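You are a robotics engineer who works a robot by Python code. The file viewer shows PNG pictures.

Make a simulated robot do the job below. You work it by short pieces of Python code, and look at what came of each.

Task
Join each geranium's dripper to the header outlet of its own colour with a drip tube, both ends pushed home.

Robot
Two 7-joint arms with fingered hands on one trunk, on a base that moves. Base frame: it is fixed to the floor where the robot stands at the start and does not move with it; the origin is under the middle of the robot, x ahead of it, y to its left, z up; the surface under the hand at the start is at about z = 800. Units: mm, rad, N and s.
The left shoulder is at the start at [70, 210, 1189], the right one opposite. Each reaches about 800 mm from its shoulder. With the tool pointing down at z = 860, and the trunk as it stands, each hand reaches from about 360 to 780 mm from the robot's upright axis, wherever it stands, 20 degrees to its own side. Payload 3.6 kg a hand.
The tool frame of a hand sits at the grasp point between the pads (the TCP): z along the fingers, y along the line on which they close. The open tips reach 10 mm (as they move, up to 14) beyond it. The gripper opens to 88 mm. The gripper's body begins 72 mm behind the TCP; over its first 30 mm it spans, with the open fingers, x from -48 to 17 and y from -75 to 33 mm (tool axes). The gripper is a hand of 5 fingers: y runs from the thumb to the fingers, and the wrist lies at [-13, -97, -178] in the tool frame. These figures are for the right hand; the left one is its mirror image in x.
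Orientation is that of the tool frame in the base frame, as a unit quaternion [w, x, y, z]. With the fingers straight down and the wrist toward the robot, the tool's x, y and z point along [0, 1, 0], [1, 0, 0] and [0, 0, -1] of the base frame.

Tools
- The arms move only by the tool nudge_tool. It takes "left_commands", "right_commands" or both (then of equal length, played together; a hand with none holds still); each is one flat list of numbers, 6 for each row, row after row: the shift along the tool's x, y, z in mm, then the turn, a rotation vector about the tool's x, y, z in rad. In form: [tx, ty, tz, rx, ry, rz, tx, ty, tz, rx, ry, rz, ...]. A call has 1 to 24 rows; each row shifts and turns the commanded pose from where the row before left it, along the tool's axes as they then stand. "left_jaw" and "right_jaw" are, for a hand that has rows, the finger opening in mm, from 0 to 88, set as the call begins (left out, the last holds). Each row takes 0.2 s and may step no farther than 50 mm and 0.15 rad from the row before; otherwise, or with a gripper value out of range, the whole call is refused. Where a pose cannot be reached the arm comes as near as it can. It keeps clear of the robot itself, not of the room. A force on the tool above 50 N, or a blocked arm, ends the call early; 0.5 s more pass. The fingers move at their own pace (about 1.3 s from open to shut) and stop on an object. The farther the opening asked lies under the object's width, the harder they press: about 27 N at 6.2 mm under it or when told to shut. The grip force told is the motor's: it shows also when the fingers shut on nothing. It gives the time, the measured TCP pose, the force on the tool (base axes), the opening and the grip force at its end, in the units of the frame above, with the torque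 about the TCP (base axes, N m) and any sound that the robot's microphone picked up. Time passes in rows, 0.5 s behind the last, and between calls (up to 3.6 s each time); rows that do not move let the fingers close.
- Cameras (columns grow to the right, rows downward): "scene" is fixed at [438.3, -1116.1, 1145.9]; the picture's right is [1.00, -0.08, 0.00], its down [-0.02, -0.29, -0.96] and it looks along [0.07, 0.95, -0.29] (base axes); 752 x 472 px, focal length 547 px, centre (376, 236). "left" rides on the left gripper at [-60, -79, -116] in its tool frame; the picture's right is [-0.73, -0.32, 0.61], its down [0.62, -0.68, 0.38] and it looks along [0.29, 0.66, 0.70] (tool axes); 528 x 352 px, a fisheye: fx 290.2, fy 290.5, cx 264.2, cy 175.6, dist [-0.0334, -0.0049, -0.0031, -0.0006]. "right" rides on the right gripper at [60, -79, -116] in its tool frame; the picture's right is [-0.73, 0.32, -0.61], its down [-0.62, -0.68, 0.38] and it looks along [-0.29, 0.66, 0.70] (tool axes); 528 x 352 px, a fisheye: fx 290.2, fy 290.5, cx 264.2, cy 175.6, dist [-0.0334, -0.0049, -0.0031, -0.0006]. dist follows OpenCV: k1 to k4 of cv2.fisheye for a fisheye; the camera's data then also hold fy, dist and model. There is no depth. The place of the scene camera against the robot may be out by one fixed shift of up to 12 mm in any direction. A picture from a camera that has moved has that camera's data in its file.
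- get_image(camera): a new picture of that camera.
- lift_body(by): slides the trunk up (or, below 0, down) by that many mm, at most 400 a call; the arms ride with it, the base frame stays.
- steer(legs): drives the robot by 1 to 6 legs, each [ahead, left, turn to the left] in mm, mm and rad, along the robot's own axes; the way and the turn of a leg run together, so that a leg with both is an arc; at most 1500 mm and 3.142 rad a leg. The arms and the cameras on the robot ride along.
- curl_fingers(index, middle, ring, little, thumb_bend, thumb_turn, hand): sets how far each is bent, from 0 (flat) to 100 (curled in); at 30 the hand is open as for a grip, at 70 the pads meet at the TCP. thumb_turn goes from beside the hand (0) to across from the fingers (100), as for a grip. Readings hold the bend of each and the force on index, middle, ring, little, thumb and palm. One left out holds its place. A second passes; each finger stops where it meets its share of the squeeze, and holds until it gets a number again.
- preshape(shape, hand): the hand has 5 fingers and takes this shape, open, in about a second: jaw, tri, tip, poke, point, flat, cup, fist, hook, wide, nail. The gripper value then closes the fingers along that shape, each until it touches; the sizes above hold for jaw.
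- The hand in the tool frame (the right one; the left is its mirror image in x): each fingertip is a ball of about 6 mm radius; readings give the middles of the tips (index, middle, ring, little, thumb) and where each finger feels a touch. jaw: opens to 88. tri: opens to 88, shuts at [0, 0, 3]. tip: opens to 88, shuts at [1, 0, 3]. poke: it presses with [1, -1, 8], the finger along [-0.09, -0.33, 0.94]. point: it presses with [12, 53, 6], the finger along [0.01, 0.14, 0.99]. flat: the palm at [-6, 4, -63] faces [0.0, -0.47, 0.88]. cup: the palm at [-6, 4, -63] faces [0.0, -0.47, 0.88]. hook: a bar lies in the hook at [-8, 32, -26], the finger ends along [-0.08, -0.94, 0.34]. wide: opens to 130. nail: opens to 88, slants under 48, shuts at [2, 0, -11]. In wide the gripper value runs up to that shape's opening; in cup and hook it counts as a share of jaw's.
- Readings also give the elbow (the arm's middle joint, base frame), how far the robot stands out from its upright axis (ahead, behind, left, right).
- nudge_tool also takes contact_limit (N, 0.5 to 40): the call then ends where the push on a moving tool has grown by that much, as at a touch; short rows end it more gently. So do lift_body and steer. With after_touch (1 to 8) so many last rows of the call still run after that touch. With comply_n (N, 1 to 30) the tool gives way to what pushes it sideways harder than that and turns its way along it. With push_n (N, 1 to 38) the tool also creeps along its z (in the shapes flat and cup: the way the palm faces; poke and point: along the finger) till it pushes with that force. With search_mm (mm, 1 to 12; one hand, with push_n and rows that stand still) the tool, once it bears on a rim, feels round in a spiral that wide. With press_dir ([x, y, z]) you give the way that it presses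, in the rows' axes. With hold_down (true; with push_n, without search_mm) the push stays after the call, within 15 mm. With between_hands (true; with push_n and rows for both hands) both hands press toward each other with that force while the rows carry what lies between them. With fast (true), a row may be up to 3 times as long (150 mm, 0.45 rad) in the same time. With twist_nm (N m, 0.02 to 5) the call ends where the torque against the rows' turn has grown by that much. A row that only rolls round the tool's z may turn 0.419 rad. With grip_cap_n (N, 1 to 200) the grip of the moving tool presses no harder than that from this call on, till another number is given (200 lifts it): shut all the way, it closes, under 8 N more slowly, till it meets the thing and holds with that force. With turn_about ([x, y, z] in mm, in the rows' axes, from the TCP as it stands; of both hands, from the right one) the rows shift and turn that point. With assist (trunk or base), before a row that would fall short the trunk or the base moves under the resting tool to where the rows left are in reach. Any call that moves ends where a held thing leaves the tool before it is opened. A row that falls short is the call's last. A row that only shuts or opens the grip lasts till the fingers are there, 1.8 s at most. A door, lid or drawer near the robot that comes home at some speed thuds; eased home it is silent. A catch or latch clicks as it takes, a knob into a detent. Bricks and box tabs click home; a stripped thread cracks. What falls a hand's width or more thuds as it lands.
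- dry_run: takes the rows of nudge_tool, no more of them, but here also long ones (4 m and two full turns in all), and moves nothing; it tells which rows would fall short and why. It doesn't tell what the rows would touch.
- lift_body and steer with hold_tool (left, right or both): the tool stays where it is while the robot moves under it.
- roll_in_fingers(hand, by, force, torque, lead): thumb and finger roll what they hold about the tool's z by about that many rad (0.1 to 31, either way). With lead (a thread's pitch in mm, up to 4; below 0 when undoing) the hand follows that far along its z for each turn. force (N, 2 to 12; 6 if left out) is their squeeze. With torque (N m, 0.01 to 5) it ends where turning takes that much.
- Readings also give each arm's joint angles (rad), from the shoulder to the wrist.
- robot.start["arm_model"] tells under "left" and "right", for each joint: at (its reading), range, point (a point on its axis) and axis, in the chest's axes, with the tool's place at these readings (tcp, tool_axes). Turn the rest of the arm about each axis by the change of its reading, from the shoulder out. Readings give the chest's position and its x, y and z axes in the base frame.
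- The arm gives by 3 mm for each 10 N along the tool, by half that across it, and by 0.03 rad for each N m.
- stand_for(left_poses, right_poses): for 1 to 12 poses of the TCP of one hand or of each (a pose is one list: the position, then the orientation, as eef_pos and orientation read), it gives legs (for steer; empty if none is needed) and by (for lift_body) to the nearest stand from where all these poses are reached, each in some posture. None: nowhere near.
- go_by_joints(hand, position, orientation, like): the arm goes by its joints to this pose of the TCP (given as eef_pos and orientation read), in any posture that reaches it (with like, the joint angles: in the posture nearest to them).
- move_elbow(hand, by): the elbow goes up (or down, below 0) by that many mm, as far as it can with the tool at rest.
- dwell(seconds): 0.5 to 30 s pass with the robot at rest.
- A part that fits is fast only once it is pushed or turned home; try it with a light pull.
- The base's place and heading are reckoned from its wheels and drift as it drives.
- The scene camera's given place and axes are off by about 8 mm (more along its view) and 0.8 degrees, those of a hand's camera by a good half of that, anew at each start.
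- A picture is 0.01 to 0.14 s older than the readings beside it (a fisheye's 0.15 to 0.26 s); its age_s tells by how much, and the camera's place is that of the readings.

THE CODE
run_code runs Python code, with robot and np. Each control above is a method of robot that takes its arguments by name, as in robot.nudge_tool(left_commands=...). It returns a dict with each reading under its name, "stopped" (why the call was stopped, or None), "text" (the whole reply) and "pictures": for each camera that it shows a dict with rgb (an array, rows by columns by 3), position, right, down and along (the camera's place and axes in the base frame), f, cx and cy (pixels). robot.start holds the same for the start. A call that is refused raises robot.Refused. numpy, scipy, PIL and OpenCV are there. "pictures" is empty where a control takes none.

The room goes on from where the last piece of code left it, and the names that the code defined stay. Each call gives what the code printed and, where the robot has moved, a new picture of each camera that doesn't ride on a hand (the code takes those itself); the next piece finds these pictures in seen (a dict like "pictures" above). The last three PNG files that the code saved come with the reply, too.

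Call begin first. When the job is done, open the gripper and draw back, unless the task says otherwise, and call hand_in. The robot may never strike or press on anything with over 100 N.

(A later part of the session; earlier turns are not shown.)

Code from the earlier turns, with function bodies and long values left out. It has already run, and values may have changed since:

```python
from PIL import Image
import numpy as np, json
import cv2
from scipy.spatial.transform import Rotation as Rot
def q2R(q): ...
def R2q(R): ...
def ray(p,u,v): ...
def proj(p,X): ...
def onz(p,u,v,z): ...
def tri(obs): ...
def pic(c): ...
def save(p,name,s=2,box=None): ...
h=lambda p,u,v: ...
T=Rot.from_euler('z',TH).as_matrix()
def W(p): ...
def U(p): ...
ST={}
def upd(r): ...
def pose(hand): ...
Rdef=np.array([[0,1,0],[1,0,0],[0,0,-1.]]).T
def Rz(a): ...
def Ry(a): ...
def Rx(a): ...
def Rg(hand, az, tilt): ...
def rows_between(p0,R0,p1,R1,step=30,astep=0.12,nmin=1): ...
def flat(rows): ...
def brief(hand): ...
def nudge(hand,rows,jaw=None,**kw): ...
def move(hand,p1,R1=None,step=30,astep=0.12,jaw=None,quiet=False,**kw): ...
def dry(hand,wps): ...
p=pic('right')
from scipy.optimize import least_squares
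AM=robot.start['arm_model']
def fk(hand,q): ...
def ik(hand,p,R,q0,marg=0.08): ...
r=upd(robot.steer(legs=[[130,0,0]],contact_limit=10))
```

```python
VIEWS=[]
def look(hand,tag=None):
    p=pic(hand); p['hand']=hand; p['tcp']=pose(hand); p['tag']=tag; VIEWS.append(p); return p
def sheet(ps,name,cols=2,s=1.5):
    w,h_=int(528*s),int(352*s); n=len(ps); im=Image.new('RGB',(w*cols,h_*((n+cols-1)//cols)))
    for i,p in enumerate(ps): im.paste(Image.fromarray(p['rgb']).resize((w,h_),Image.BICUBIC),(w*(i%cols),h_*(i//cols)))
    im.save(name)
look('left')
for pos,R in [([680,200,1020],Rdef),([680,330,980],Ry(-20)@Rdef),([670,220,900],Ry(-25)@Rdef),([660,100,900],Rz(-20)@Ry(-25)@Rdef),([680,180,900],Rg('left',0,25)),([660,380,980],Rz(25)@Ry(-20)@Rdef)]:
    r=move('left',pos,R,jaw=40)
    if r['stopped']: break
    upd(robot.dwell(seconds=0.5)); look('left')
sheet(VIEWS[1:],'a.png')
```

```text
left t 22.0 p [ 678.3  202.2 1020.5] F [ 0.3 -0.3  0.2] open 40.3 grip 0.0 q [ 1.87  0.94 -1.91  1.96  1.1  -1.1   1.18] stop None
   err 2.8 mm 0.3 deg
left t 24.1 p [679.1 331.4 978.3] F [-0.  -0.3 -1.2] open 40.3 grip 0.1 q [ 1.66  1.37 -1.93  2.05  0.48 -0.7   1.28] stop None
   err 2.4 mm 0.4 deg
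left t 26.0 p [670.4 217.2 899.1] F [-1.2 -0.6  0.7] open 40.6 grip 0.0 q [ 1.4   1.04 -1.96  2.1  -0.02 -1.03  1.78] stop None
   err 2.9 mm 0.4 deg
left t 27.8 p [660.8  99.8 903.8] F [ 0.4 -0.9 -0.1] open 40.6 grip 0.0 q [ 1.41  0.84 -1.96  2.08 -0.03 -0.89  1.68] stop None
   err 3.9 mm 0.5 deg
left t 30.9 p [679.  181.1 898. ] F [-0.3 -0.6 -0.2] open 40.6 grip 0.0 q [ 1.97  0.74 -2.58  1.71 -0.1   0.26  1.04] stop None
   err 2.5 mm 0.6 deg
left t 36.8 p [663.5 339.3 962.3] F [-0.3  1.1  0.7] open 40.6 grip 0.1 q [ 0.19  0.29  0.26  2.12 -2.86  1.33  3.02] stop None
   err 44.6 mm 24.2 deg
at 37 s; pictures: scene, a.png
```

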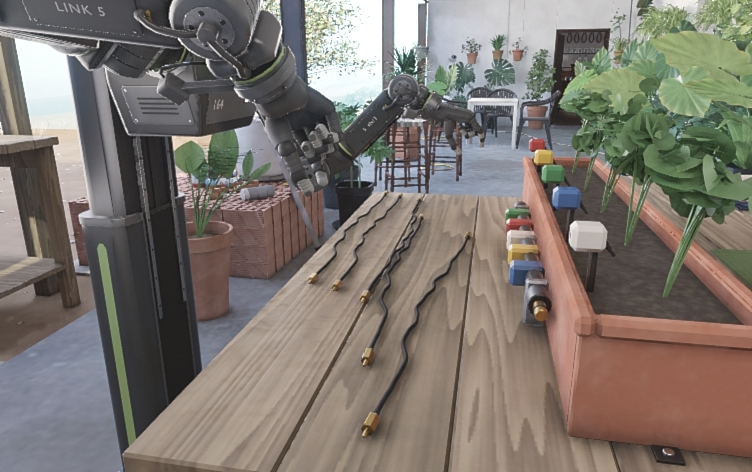

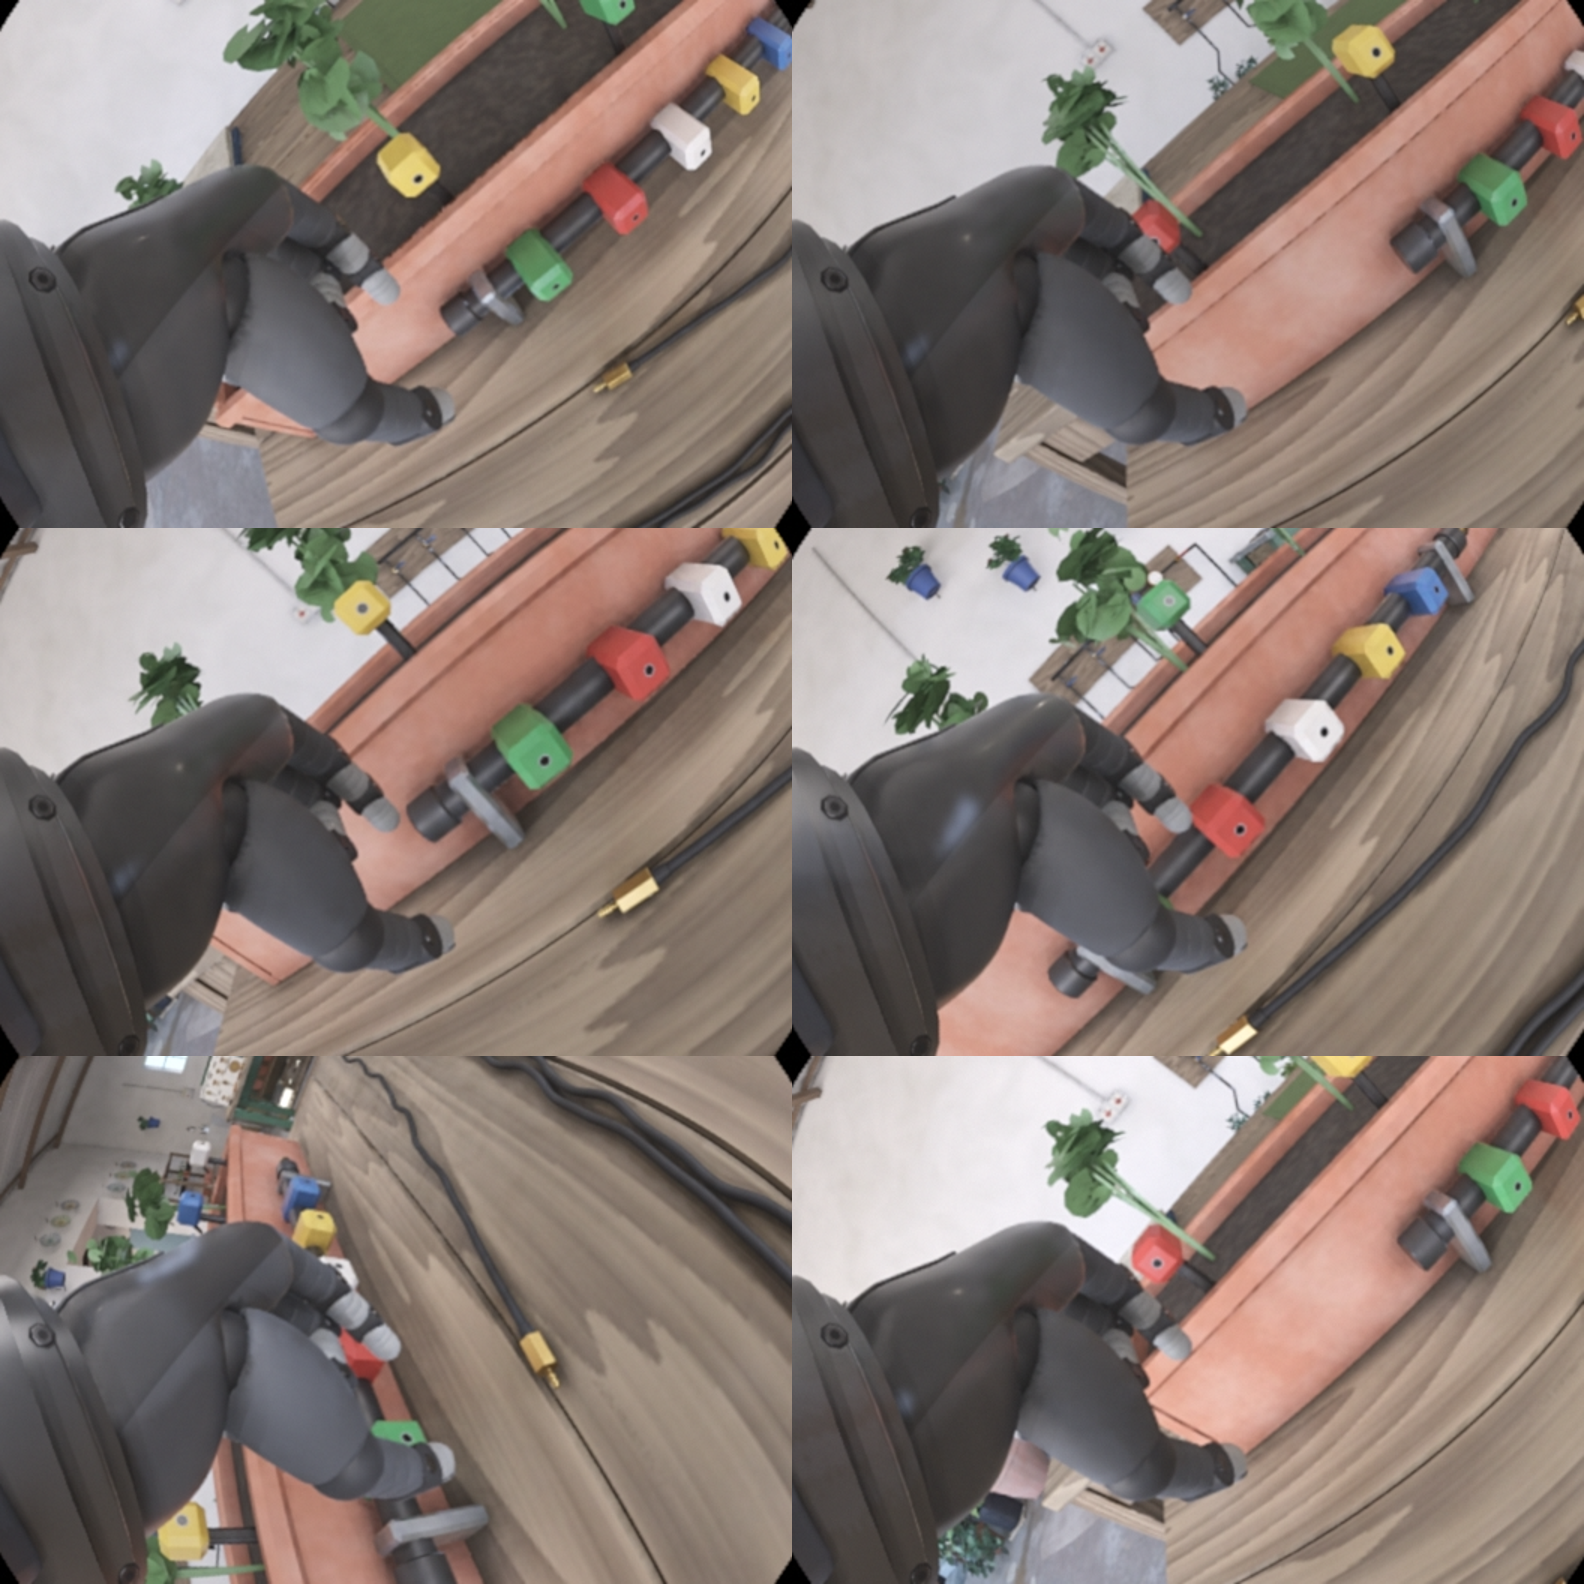

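```python
print(U(ST['left_elbow']),U(ST['chest position']))
print(dry('left',[([600,340,1080],pose('left')[1])]))
move('left',[600,340,1080])
print(U(ST['left_elbow']))
def gobj(hand,p,R,like=None):
    kw={} if like is None else dict(like=[float(x) for x in like])
    r=upd(robot.go_by_joints(hand=hand,position=[float(x) for x in W(p)],orientation=[float(x) for x in R2q(T@R)],**kw)); brief(hand); return r
```

```text
[282.326 301.718 908.8  ] [ 130.068   -1.956 1189.6  ]
left hand would fall short: row 1 (row 1: joint 5, 6, 7 at its end (1 is at the shoulder); short by 111.0 mm and 0.0 rad; another posture of the arm reaches the last pose; with assist the robot looks for a place from which the rows are in reach)
left fingertips at the last pose, as now bent (base frame): [[694.0, 155.0, 1086.0], [654.0, 169.0, 1117.0], [652.0, 183.0, 1123.0], [651.0, 191.0, 1129.0], [646.0, 169.0, 1068.0]]
left t 38.0 p [653.9 341.5 984.9] F [-0.4 -0.  -0.6] open 40.6 grip 0.1 q [ 0.21  0.3   0.28  2.18 -2.84  1.4   3.02] stop None
   err 109.3 mm 0.5 deg
[287.954 306.763 911.5  ]
at 38 s; pictures: scene
```

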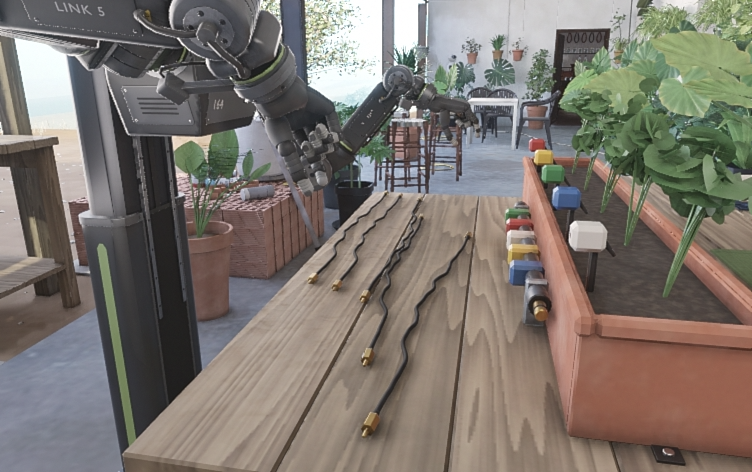

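```python
r=upd(robot.lift_body(by=100)); print(r['stopped'],U(r['chest position']))
def chest(): return U(ST['chest position'])
def jpath(hand,q1,n=8):
    q0=np.array(ST[hand+'_joint angles'])
    for s in np.linspace(0,1,n+1):
        p,R,pts=fk(hand,q0+(q1-q0)*s); print('%.2f'%s,(p+chest()).round(),'elbow',(pts[3]+chest()).round(),'wrist',(pts[5]+chest()).round())
tp=np.array([560,380,1100.]);tR=Ry(-10)@Rdef
q1,e=ik('left',tp-chest(),tR,np.array([1.66,1.37,-1.93,2.05,0.48,-0.7,1.28])); print(q1,e)
jpath('left',q1)
```

```text
None [ 129.903   -1.379 1290.   ]
[ 1.668  1.754 -1.778  2.289  0.951 -0.832  0.766] 0.010624150691030275
0.00 [ 649.  344. 1087.] elbow [ 286.  305. 1011.] wrist [ 492.  333. 1216.]
0.12 [ 683.  208. 1199.] elbow [ 329.  350. 1049.] wrist [ 511.  289. 1270.]
0.25 [ 641.  100. 1265.] elbow [ 356.  391. 1098.] wrist [ 515.  254. 1302.]
0.38 [ 590.   50. 1298.] elbow [ 364.  429. 1151.] wrist [ 513.  237. 1314.]
0.50 [ 578.   49. 1318.] elbow [ 353.  461. 1203.] wrist [ 509.  240. 1314.]
0.62 [ 612.   93. 1316.] elbow [ 323.  488. 1246.] wrist [ 503.  264. 1307.]
0.75 [ 654.  186. 1277.] elbow [ 279.  507. 1277.] wrist [ 490.  304. 1296.]
0.88 [ 645.  303. 1198.] elbow [ 226.  517. 1289.] wrist [ 467.  350. 1281.]
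1.00 [ 560.  380. 1100.] elbow [ 170.  517. 1281.] wrist [ 434.  393. 1258.]
at 40 s; pictures: scene
```

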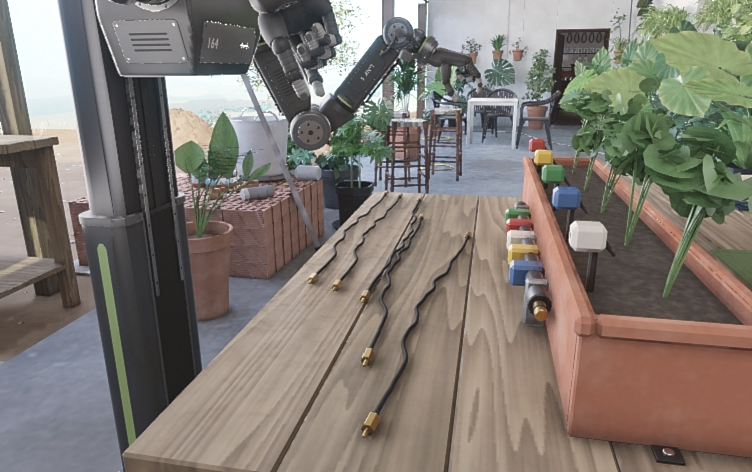

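```python
try:
    r=gobj('left',tp,tR,q1)
    r=upd(robot.lift_body(by=-100)); print(r['stopped'],chest()); brief('left'); brief('right')
except robot.Refused as e: print('refused',e)
```

```text
left t 44.0 p [ 560.5  381.  1099.8] F [-1.2 -0.6 -0.3] open 40.6 grip 0.1 q [ 1.43  1.77 -1.53  2.3   0.99 -0.81  0.78] stop None
None [ 129.051   -0.583 1180.1  ]
left t 45.7 p [ 559.3  379.9 1001.2] F [-0.4  0.4  0.4] open 40.6 grip 0.1 q [ 1.43  1.77 -1.52  2.3   0.99 -0.82  0.78] stop None
right t 45.7 p [ 526.8 -381.  1020.9] F [0.8 0.8 0.4] open 39.0 grip 0.0 q [ 0.73  1.75 -0.79  1.94  2.31 -1.07 -1.65] stop None
at 46 s; pictures: scene
```

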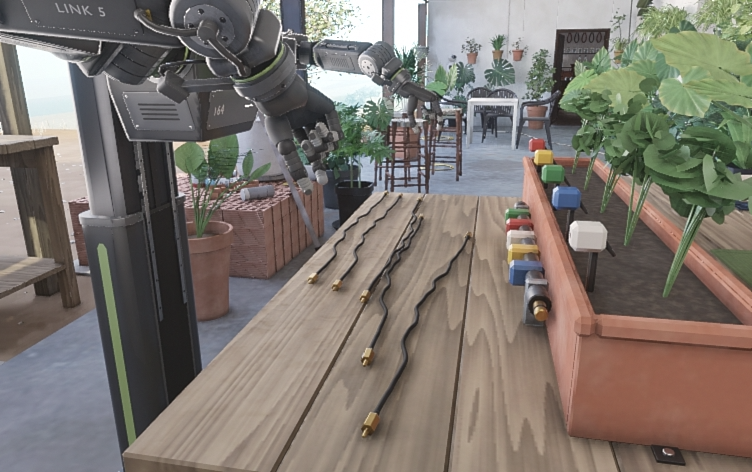

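```python
_move=move
class Short(Exception): pass
def move(hand,p1,R1=None,check=True,**kw):
    if R1 is None: R1=pose(hand)[1]
    if check:
        t=dry(hand,[(p1,R1)])
        if 'fall short' in t.split('\n')[0] and 'no row' not in t.split('\n')[0]:
            raise Short(t.split('\n')[0])
    return _move(hand,p1,R1,**kw)
print(dry('right',[([640,-380,1000],Rz(30)@Rdef)]))
n0=len(VIEWS)
for pos,R in [([640,-380,1000],Rz(30)@Rdef),([680,-340,980],Ry(-20)@Rdef),([680,-420,900],Ry(-25)@Rdef),([670,-220,900],Ry(-25)@Rdef),([660,-100,900],Rz(20)@Ry(-25)@Rdef),([680,-200,1020],Rz(-10)@Rdef)]:
    r=move('right',pos,R,jaw=40)
    if r['stopped']: break
    upd(robot.dwell(seconds=0.5)); look('right')
sheet(VIEWS[n0:],'a.png')
```

```text
every row is in reach
right fingertips at the last pose, as now bent (base frame): [[537.0, -537.0, 996.0], [511.0, -550.0, 1038.0], [512.0, -565.0, 1045.0], [513.0, -575.0, 1051.0], [486.0, -549.0, 997.0]]
right t 48.8 p [ 639.5 -380.8  999. ] F [ 0.1 -0.6  0.5] open 39.0 grip 0.1 q [ 0.82  1.32 -0.69  1.74  1.56 -1.11 -0.22] stop None
   err 1.4 mm 0.2 deg
right t 51.1 p [ 682.6 -338.2  979. ] F [-0.2  0.3  0.1] open 39.0 grip 0.2 q [ 0.61  1.27 -0.68  2.03  0.63 -0.87  0.87] stop None
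   err 3.3 mm 0.1 deg
right t 53.0 p [ 679.4 -422.   903.4] F [-0.4  0.6  0. ] open 39.0 grip 0.0 q [ 0.32  1.35 -0.66  1.8   0.37 -0.41  1.05] stop None
   err 4.0 mm 0.3 deg
right t 56.3 p [ 672.9 -219.9  899.4] F [ 0.   0.2 -1. ] open 39.0 grip 0.1 q [ 0.43  0.9  -0.75  2.09  0.05 -1.03  1.08] stop None
   err 2.9 mm 0.4 deg
right t 58.2 p [658.6 -98.6 900.1] F [-0.2  0.8 -0.9] open 39.0 grip 0.0 q [ 0.55  0.74 -0.91  2.09  0.14 -0.96  0.86] stop None
   err 1.9 mm 0.7 deg
right t 60.7 p [ 681.1 -201.2 1019.5] F [-0.9  0.  -0.2] open 39.1 grip 0.0 q [ 1.55  0.9  -1.49  1.96  0.97 -1.41  1.25] stop None
   err 1.7 mm 0.3 deg
at 61 s; pictures: scene, a.png
```

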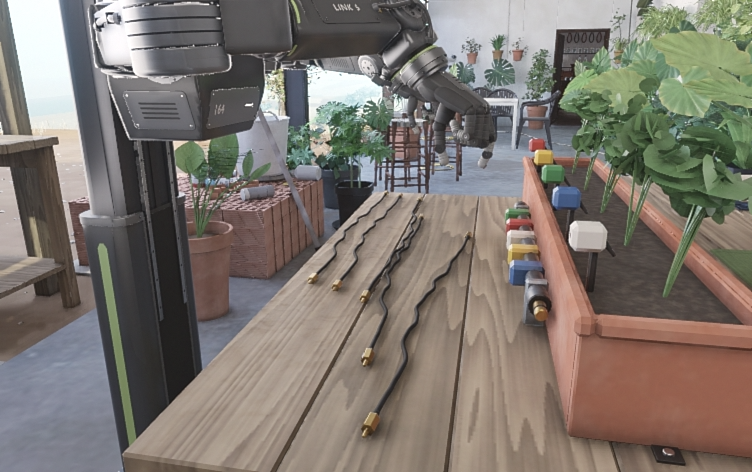

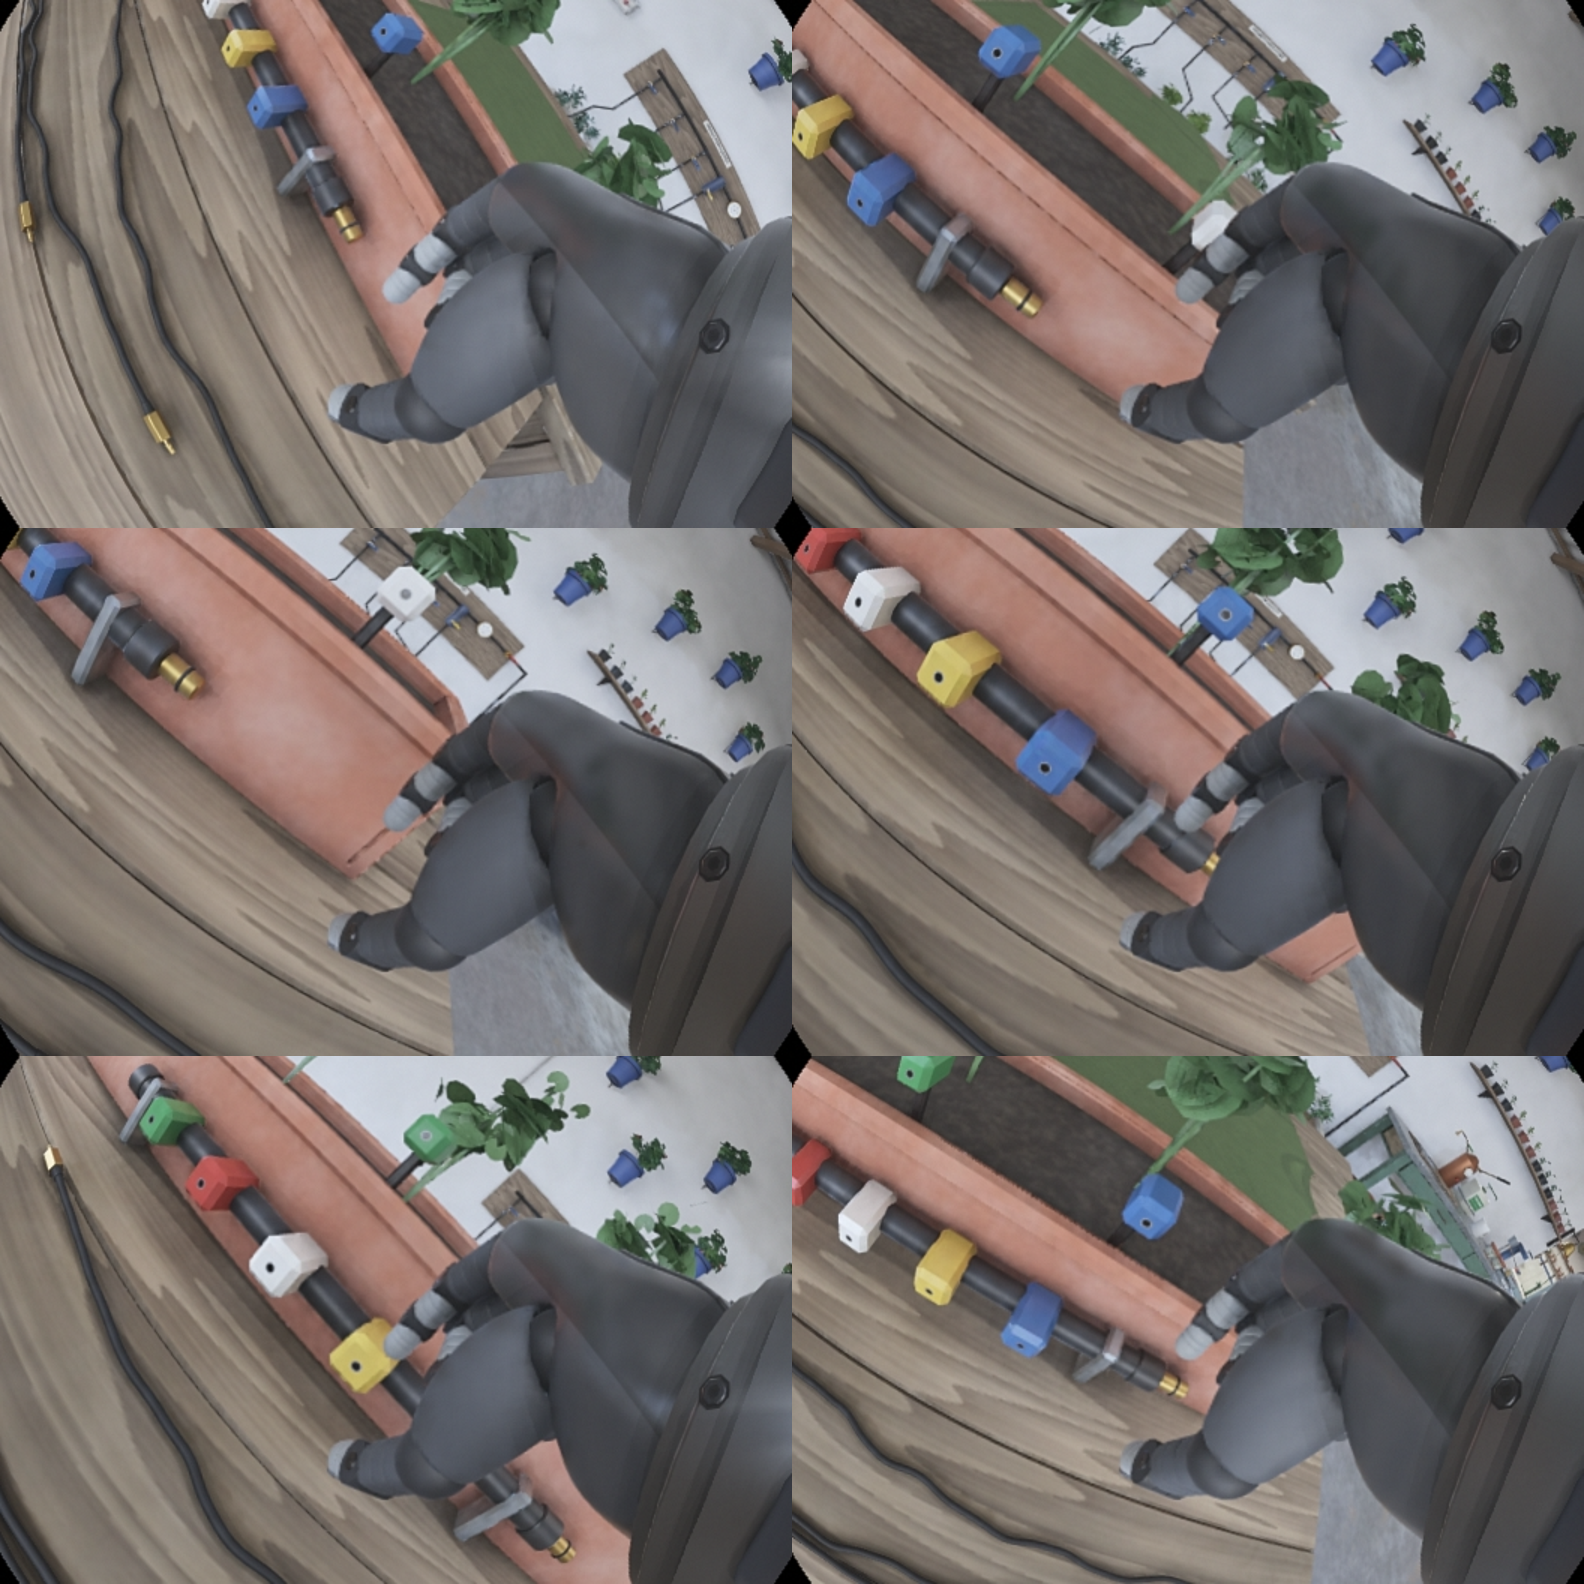

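```python
from scipy import ndimage as ndi
def refine(p,u,v,rad=3.0,it=4):
    g=p['rgb'].astype(float).max(2)
    H,Wd=g.shape; yy,xx=np.mgrid[0:H,0:Wd]
    for _ in range(it):
        d=np.hypot(xx-u,yy-v); ring=(d>rad+0.5)&(d<rad+2.5); bg=np.median(g[ring])
        m=d<rad+1; w=np.clip(bg-g[m],0,None); w=np.clip(w-0.25*w.max(),0,None)
        if w.sum()<=0: break
        u,v=(w*xx[m]).sum()/w.sum(),(w*yy[m]).sum()/w.sum()
    return u,v
raw={1:dict(dY=(418,179),hG=(556,286),hR=(636,217),hW=(702,152),hY=(755,95)),
2:dict(dY=(1376,52),hG=(1515,203),hR=(1574,136)),
3:dict(dY=(362,608),hG=(544,761),hR=(649,670),hW=(727,597),hY=(776,545)),
4:dict(dG=(1168,601),hR=(1240,829),hW=(1324,732),hY=(1390,651),hB=(1437,590)),
5:dict(hG=(407,1437),dY=(182,1520),hY=(320,1217)),
6:dict(dR=(1157,1263),hG=(1518,1186),hR=(1571,1114)),
7:dict(dB=(386,35),hY=(232,48),hB=(258,107)),
8:dict(dB=(997,52),hY=(801,137),hB=(859,202)),
9:dict(dW=(405,593),hB=(32,576)),
10:dict(dB=(1226,614),hW=(858,602),hY=(938,677),hB=(1045,768)),
11:dict(dG=(426,1136),hG=(152,1121),hR=(200,1184),hW=(270,1267),hY=(356,1366)),
12:dict(dG=(909,1073),dB=(1146,1222),hW=(851,1239),hY=(929,1291),hB=(1020,1345))}
OBS=[]
for i,d in raw.items():
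    for n,(x,y) in d.items():
        u,v=((x%792)+.5)/1.5-.5,((y%528)+.5)/1.5-.5
        u2,v2=refine(VIEWS[i],u,v)
        if np.hypot(u2-u,v2-v)>1.2: print('far',i,n,u2-u,v2-v); u2,v2=u,v
        OBS.append((i,n,u2,v2))
for n,(x,y) in dict(dG=(655,328),dB=(889,121),hW=(767,457),hY=(856,385),hB=(938,305)).items():
    OBS.append((0,n)+refine(VIEWS[0],(x+.5)/2-.5,(y+.5)/2-.5))
CAL={'left':np.zeros(6),'right':np.zeros(6)}
def cam(p,c=None):
    # corrected camera in the table frame
    if c is None: c=CAL[p['hand']]
    M=T.T@np.array([p['right'],p['down'],p['along']]).T
    Uu,_,Vt=np.linalg.svd(M); M=Uu@Vt
    q=dict(p); q['position']=U(p['position'])+M@c[:3]; M=M@Rot.from_rotvec(c[3:]).as_matrix()
    q['right'],q['down'],q['along']=M.T; return q
init=dict(hG=[748,158,851],hR=[748,79,851],hW=[748,0,851],hY=[748,-79,851],hB=[748,-158,851],dR=[815,355,968],dY=[815,178,968],dG=[815,0,968],dB=[815,-178,968],dW=[815,-355,968])
names=list(init)
def res(x):
    c={'left':x[:6],'right':x[6:12]}; P=x[12:].reshape(-1,3); o=[]
    cams={i:cam(VIEWS[i],c[VIEWS[i]['hand']]) for i in set(a[0] for a in OBS)}
    for i,n,u,v in OBS: o+=list((proj(cams[i],P[names.index(n)])-[u,v])/0.5)
    for k in c: o+=list(c[k][:3]/4)+list(c[k][3:]/0.008)
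    o+=list((P-np.array(list(init.values()))).ravel()/30)
    return np.array(o)
s=least_squares(res,np.r_[np.zeros(12),np.array(list(init.values()),float).ravel()],x_scale='jac')
print(s.x[:6],s.x[6:12]); 
for n,P in zip(names,s.x[12:].reshape(-1,3)): print(n,P.round(1))
e=s.fun[:2*len(OBS)].reshape(-1,2)*0.5; print('rms',np.sqrt((e**2).mean()))
for o,ee in zip(OBS,e):
    if np.hypot(*ee)>0.7: print(o[:2],ee)
```

```text
far 1 hY 4.947427293064834 3.7796420581655568
far 5 hY 0.8200544773578713 -4.882703438883226
far 7 dB -2.1316374756741823 -2.570002780094523
far 7 hY -2.837047353760454 0.07753017641596927
far 7 hB -2.0573770491803316 0.5737704918032733
far 9 hB -0.0813274981765133 -1.5729394602479978
far 11 hG -0.7942817294281781 -1.2135285913528548
far 12 hW -1.8092550790067676 -0.694130925507892
[ 4.138  8.253  0.461  0.03  -0.01  -0.011] [ 9.312  2.377  1.045  0.    -0.017 -0.003]
hG [751.1 153.3 848.2]
hR [751.7  73.4 848.1]
hW [749.8  -6.4 849.3]
hY [749.  -86.1 850.9]
hB [ 750.4 -165.2  849.8]
dR [813.7 358.  966.6]
dY [800.9 174.  968.2]
dG [801.   -6.5 969.3]
dB [ 803.2 -185.5  968.4]
dW [ 815.2 -365.2  968.1]
rms 1.0296115705770867
(1, 'dY') [ 0.725 -0.113]
(1, 'hG') [1.169 0.583]
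(1, 'hR') [0.768 0.397]
(1, 'hW') [1.651 0.914]
(1, 'hY') [0.613 2.414]
(2, 'dY') [-0.778  0.693]
(3, 'dY') [0.727 0.963]
(3, 'hW') [ 0.704 -1.046]
(3, 'hY') [ 0.579 -2.148]
(4, 'hR') [-0.67   0.745]
(4, 'hY') [ 0.82  -0.481]
(4, 'hB') [0.912 1.015]
(5, 'hG') [0.032 1.612]
(5, 'dY') [-1.55  -0.269]
(5, 'hY') [1.733 0.292]
(7, 'dB') [-0.26  -2.009]
(7, 'hY') [-1.387 -0.583]
(7, 'hB') [-1.053  0.053]
(8, 'dB') [0.041 1.706]
(9, 'hB') [-0.208 -1.132]
(10, 'dB') [1.082 0.14 ]
(10, 'hW') [1.445 0.173]
(10, 'hY') [ 0.614 -1.121]
(11, 'dG') [ 0.381 -0.806]
(11, 'hR') [0.368 0.73 ]
(11, 'hW') [-1.403  0.021]
(11, 'hY') [-1.291  0.123]
(12, 'dG') [0.694 0.46 ]
(12, 'hY') [0.272 0.891]
(12, 'hB') [0.095 0.873]
(0, 'dB') [-1.68   1.049]
(0, 'hW') [-2.743 -1.719]
(0, 'hY') [-3.078 -3.711]
(0, 'hB') [-1.426 -2.633]
at 61 s; pictures: none, as the robot has not moved
```

```python
from PIL import ImageDraw
def crops(items,name,half=10,s=9,cols=9):
    n=len(items); w=2*half*s; im=Image.new('RGB',(w*cols,w*((n+cols-1)//cols))); d=ImageDraw.Draw(im)
    for k,(p,u,v,lab) in enumerate(items):
        x0,y0=int(round(u))-half,int(round(v))-half
        c=Image.fromarray(p['rgb']).crop((x0,y0,x0+2*half,y0+2*half)).resize((w,w),Image.BICUBIC)
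        ox,oy=w*(k%cols),w*(k//cols); im.paste(c,(ox,oy))
        X,Y=ox+(u-x0+.5)*s,oy+(v-y0+.5)*s
        d.ellipse([X-2,Y-2,X+2,Y+2],fill=(255,0,255)); d.text((ox+2,oy+2),lab,fill=(0,255,255))
    im.save(name)
crops([(VIEWS[i],u,v,'%d %s'%(i,n)) for i,n,u,v in OBS],'a.png')
```

```text
at 61 s; pictures: a.png
```

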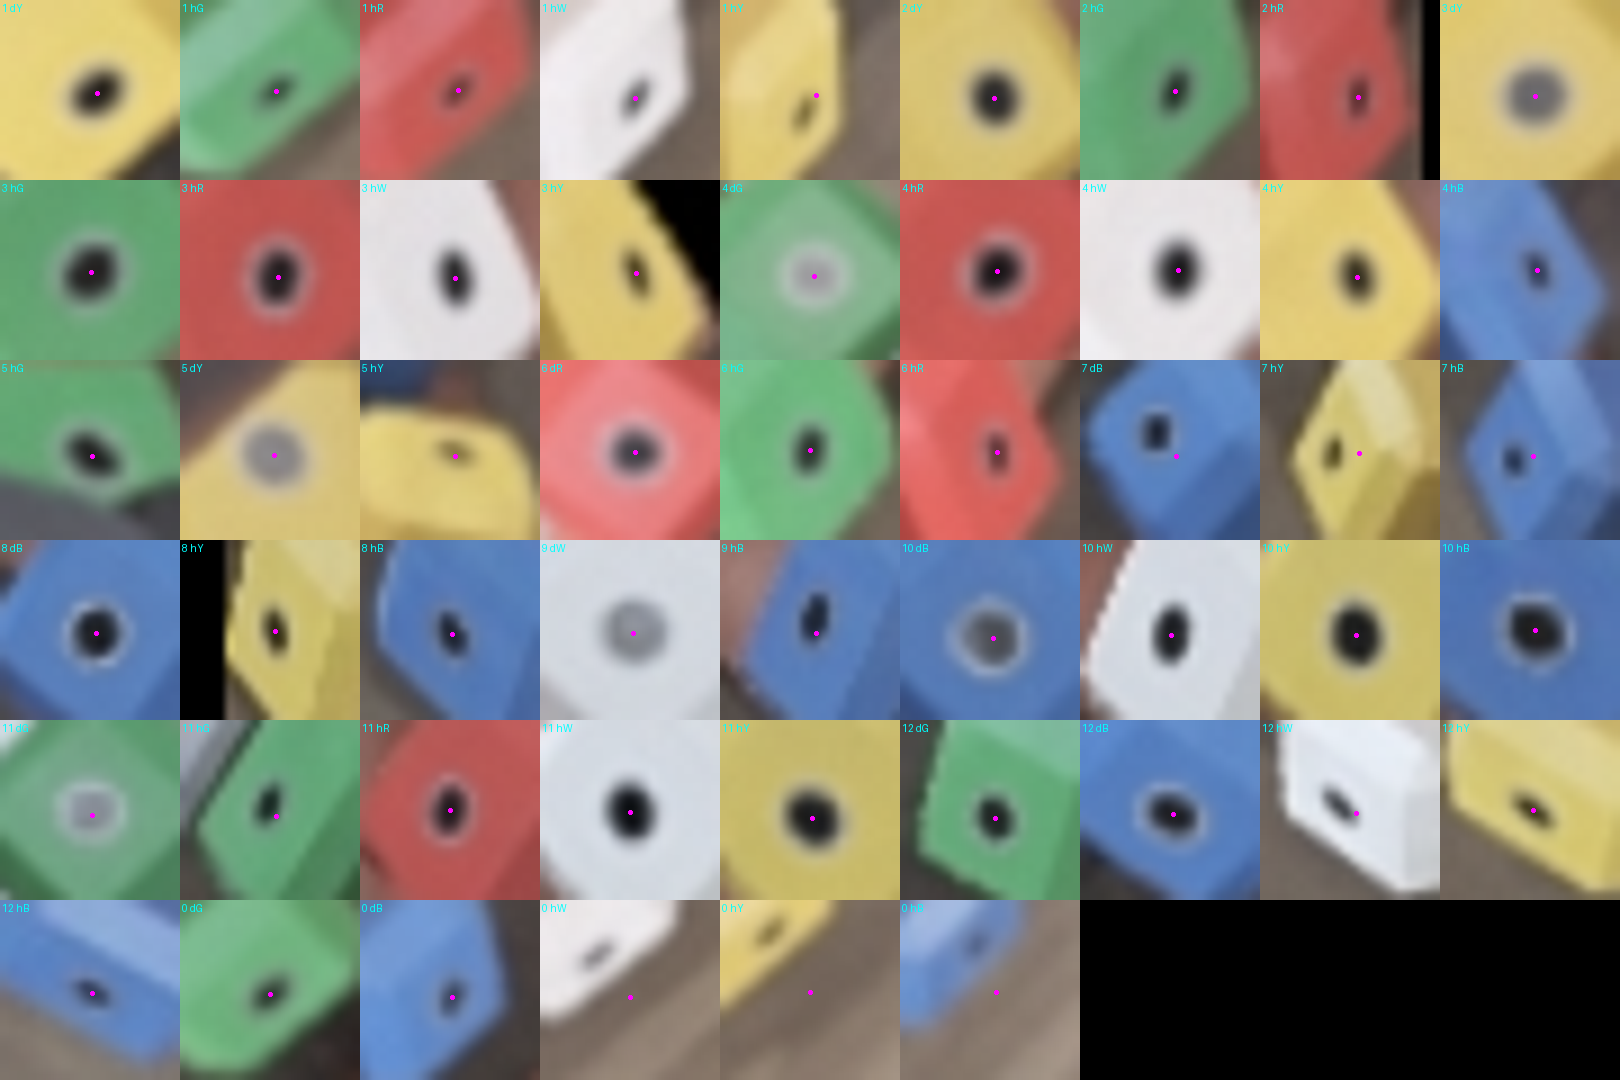

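```python
def refine(p,u,v,win=5,k=9):
    g=p['rgb'].astype(np.float32).max(2)
    bh=cv2.morphologyEx(g,cv2.MORPH_BLACKHAT,cv2.getStructuringElement(cv2.MORPH_ELLIPSE,(k,k)))
    H,Wd=g.shape; yy,xx=np.mgrid[0:H,0:Wd]
    sm=ndi.gaussian_filter(bh,1.0)*(np.hypot(xx-u,yy-v)<win)
    j,i=np.unravel_index(sm.argmax(),sm.shape)
    lab,_=ndi.label((bh>0.35*bh[j,i])&(np.hypot(xx-i,yy-j)<k*0.7)); m=lab==lab[j,i]
    w=bh[m]-0.3*bh[j,i]
    return (w*xx[m]).sum()/w.sum(),(w*yy[m]).sum()/w.sum()
O2=[]
for i,n,u,v in OBS:
    if i==0 and n[0]=='h': u,v=u-3.5,v-5.5
    if n=='dG' and i in(4,11): O2.append((i,n,u,v)); continue
    O2.append((i,n)+refine(VIEWS[i],u,v))
OBS=O2
def bundle(OBS,init,sp=0.6,sr=0.002):
    names=list(init); vs=sorted(set(a[0] for a in OBS)); nP=len(names)*3
    def res(x):
        c={'left':x[:6],'right':x[6:12]}; P=x[12:12+nP].reshape(-1,3); D=x[12+nP:].reshape(-1,6); o=[]
        cams={i:cam(VIEWS[i],c[VIEWS[i]['hand']]+D[k]) for k,i in enumerate(vs)}
        for i,n,u,v in OBS: o+=list((proj(cams[i],P[names.index(n)])-[u,v])/0.25)
        for k in c: o+=list(c[k][:3]/3)+list(c[k][3:]/0.006)
        o+=list((P-np.array(list(init.values()))).ravel()/30)
        o+=list((D/np.array([sp]*3+[sr]*3)).ravel())
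        return np.array(o)
    s=least_squares(res,np.r_[np.zeros(12),np.array(list(init.values()),float).ravel(),np.zeros(6*len(vs))],x_scale='jac')
    print(s.x[:6],s.x[6:12]); P=dict(zip(names,s.x[12:12+nP].reshape(-1,3)))
    for n in P: print(n,P[n].round(1))
    e=s.fun[:2*len(OBS)].reshape(-1,2)*0.25; print('rms',np.sqrt((e**2).mean()))
    for o,ee in zip(OBS,e):
        if np.hypot(*ee)>0.6: print(o[:2],ee)
    print(s.x[12+nP:].reshape(-1,6)*[1,1,1,1e3,1e3,1e3])
    return s.x[:6],s.x[6:12],P
init['dR'][0]=init['dW'][0]=803
cl,cr,HOLE=bundle(OBS,init)
```

```text
[ 0.826  1.66  -0.905  0.006  0.001 -0.006] [ 5.091  2.561 -1.133  0.     0.003  0.002]
hG [749.6 152.9 849.9]
hR [750.2  73.  850. ]
hW [750.8  -6.8 850.1]
hY [751.4 -86.5 850.3]
hB [ 752.2 -166.3  850.4]
dR [803.4 354.4 968.7]
dY [799.5 173.4 969.7]
dG [801.1  -6.4 969.7]
dB [ 801.8 -185.7  970.6]
dW [ 803.  -365.5  969.9]
rms 0.06906547500756688
[[-0.212 -0.321  0.767 -0.034 -2.206 -0.163]
 [ 0.595 -0.256  0.278 -0.045  0.763 -1.238]
 [ 0.016 -0.065 -0.129  0.202  0.252  0.052]
 [-0.069  0.18  -0.474  0.181  0.573 -0.206]
 [-0.403 -0.057 -0.084  0.501 -0.691  0.417]
 [ 0.005  0.424 -0.178  0.168  0.5    0.603]
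 [ 0.101  0.161 -0.216 -0.251  0.925 -0.125]
 [-0.087  0.013  0.074 -0.229 -0.121 -0.062]
 [-0.04   0.242 -0.037 -0.475 -0.09  -0.912]
 [ 0.066 -0.046  0.059 -0.005  0.265  0.209]
 [ 0.77  -0.295  0.184  0.653  2.364  0.544]
 [-0.692 -0.128 -0.028  0.3   -1.608 -0.295]
 [ 0.187  0.317 -0.297 -0.195 -0.425  0.692]]
at 61 s; pictures: none, as the robot has not moved
```

```python
CAL['left'],CAL['right']=cl,cr
HOLE['dR']=np.array([798.3,353.5,969.7]);HOLE['dW']=np.array([803.6,-365.8,970.2])
def zoom(p,u,v,half=30,s=12,marks=()):
    x0,y0=int(round(u))-half,int(round(v))-half; w=2*half*s
    c=Image.fromarray(p['rgb']).crop((x0,y0,x0+2*half,y0+2*half)).resize((w,w),Image.BICUBIC); d=ImageDraw.Draw(c)
    for t in range((x0//10+1)*10,x0+2*half,10): d.line([((t-x0+.5)*s,0),((t-x0+.5)*s,8)],fill=(0,255,255)); d.text(((t-x0+.5)*s+2,8),str(t),fill=(0,255,255))
    for t in range((y0//10+1)*10,y0+2*half,10): d.line([(0,(t-y0+.5)*s),(8,(t-y0+.5)*s)],fill=(0,255,255)); d.text((10,(t-y0+.5)*s-5),str(t),fill=(0,255,255))
    for m in marks:
        m=np.atleast_2d(m); P=[((a-x0+.5)*s,(b-y0+.5)*s) for a,b in m]
        if len(P)==1: X,Y=P[0]; d.ellipse([X-2,Y-2,X+2,Y+2],fill=(255,0,255))
        else: d.line(P,fill=(255,0,255))
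    return c
def hcat(ims,name,cols=None):
    cols=cols or len(ims); w=max(i.width for i in ims); h_=max(i.height for i in ims)
    im=Image.new('RGB',(w*cols,h_*((len(ims)+cols-1)//cols)))
    for k,i in enumerate(ims): im.paste(i,(w*(k%cols),h_*(k//cols)))
    im.save(name)
hcat([zoom(VIEWS[3],420,241),zoom(VIEWS[5],361,201)],'a.png')
```

```text
at 61 s; pictures: a.png
```

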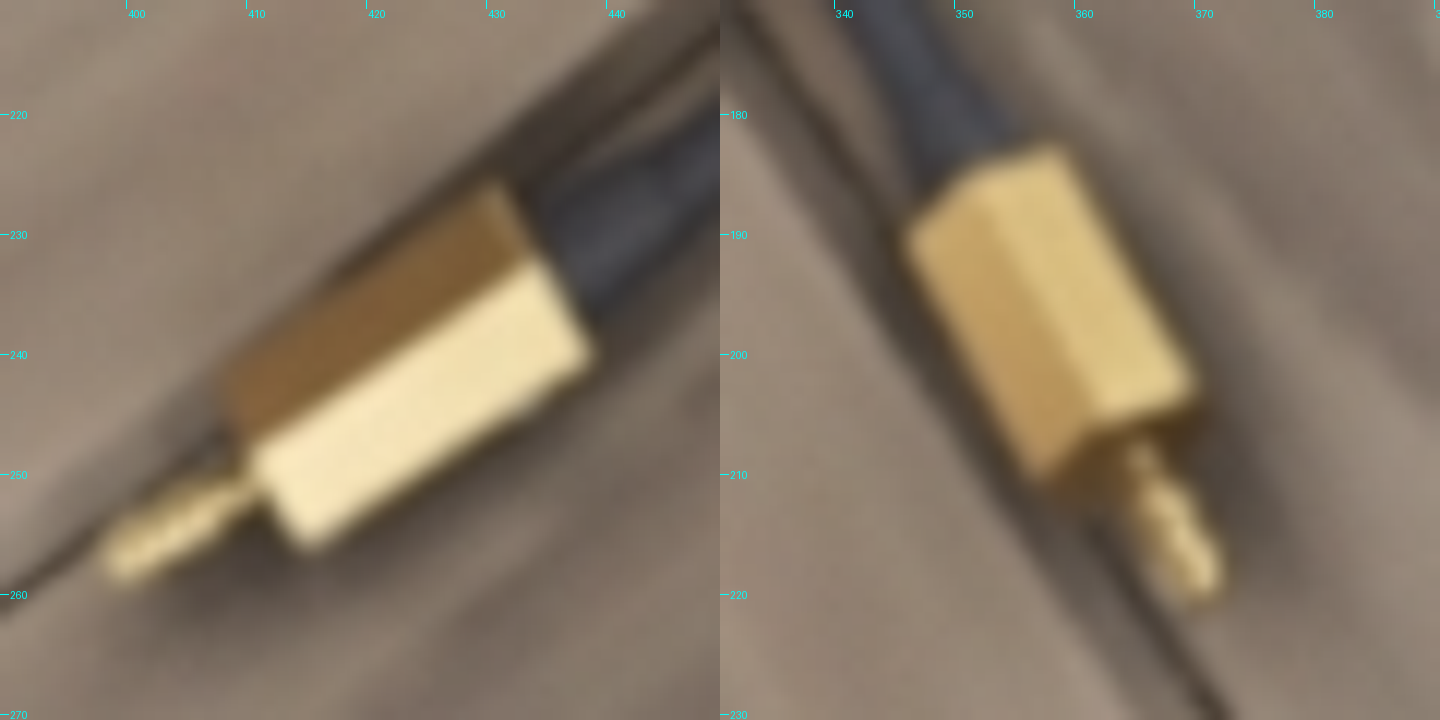

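```python
c3,c5=cam(VIEWS[3]),cam(VIEWS[5])
z3=lambda x,y:(c3,390+x/12-.5,211+y/12-.5)
z5=lambda x,y:(c5,331+(x-720)/12-.5,171+y/12-.5)
pts={'tip':((108,565),(1210,592)),'top far front':((218,375),(1035,482)),'top far back':((497,180),(905,240)),'top near front':((248,462),(1095,425)),'top near back':((540,262),(980,172)),'side front':((305,552),(1200,388)),'side back':((596,355),(1060,143))}
for k,(a,b) in pts.items(): print(k,*tri([z3(*a),z5(*b)]))
```

```text
tip [678.439 175.447 807.357] [0.41 0.41]
top far front [681.233 163.809 812.657] [0.184 0.184]
top far back [679.869 144.047 812.256] [0.34 0.34]
top near front [674.74  164.873 812.906] [0.189 0.189]
top near back [672.936 144.965 811.761] [0.657 0.657]
side front [671.144 165.119 806.584] [0.19 0.19]
side back [669.591 144.996 806.181] [0.299 0.299]
at 61 s; pictures: none, as the robot has not moved
```

```python
TILT=30
def tipmid(hand):
    f=np.array(ST[hand+'_fingertips']); return (f[0]+f[4])/2
def fine(hand,p1,R1=None,tol=0.5,n=3,**kw):
    p1=np.asarray(p1,float)
    if R1 is None: R1=pose(hand)[1]
    for i in range(n):
        p0,R0_=pose(hand)
        if np.linalg.norm(p0-p1)<tol and Rot.from_matrix(R0_.T@R1).magnitude()<0.01: break
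        r=nudge(hand,rows_between(p0,R0_,p1,R1,step=10,astep=0.06)+[[0]*6],**kw)
        if r['stopped']: print('stopped',r['stopped']); break
        if kw.get('verbose',True): print('  fine',(pose(hand)[0]-p1).round(2))
def plug_marks(c,ctr,d):
    d=np.asarray(d,float); d/=np.linalg.norm(d); a=np.cross([0,0,1],d); a/=np.linalg.norm(a); b=np.cross(d,a)
    ring=np.array([6.93*(np.cos(t)*a+np.sin(t)*b) for t in np.radians(np.arange(0,361,60))])
    return [proj(c,ctr+ring+10*d),proj(c,ctr+ring-10*d),proj(c,np.array([ctr-10*d,ctr+21.5*d]))]
def azv(az): return np.array([np.cos(np.radians(az)),np.sin(np.radians(az)),0])
move('right',[600,-330,1000],Ry(-15)@Rdef)
PC=np.array([677.2,154.7,806.3]);AZ=85.7
R=Rg('left',AZ,TILT)
print(dry('left',[(PC+[0,0,60],R),(PC,R),(PC+[-30,0,60],R),([700,-7,860],Rg('left',0,TILT))]))
move('left',PC+[-10,0,70],R,jaw=34)
fine('left',PC+[0,0,35],R)
print(tipmid('left'),ST['left_fingertips'],U(ST['left_elbow']))
p=look('left');c=cam(p); save(p,'a.png'); hcat([zoom(p,*proj(c,PC),half=40,s=9,marks=plug_marks(c,PC,azv(AZ)))],'b.png')
```

```text
right t 63.0 p [ 600.4 -331.  1000.4] F [-0.4  0.5 -0.2] open 39.1 grip 0.1 q [ 1.51  1.57 -1.63  2.31  0.73 -0.88  1.06] stop None
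   err 1.1 mm 0.3 deg
every row is in reach
left fingertips at the last pose, as now bent (base frame): [[661.0, -226.0, 859.0], [656.0, -194.0, 900.0], [664.0, -194.0, 912.0], [669.0, -194.0, 921.0], [676.0, -175.0, 859.0]]
left t 65.6 p [666.2 151.2 876.8] F [-0.6  0.3  0. ] open 35.4 grip 0.0 q [ 1.65  0.46 -2.14  1.84  0.72 -1.42  1.41] stop None
   err 3.7 mm 0.3 deg
  fine [-2.03  0.12  0.5 ]
  fine [ 2.15 -1.38 -0.  ]
  fine [-1.98  2.12  1.2 ]
[-0.15  0.4   2.75] [[-0.3, 23.6, 3.2], [8.1, -2.8, -38.7], [21.4, -6.3, -46.0], [31.1, -7.5, -51.7], [0.0, -22.8, 2.3]] [ 493.004  309.228 1175.9  ]
at 68 s; pictures: scene, a.png, b.png
```

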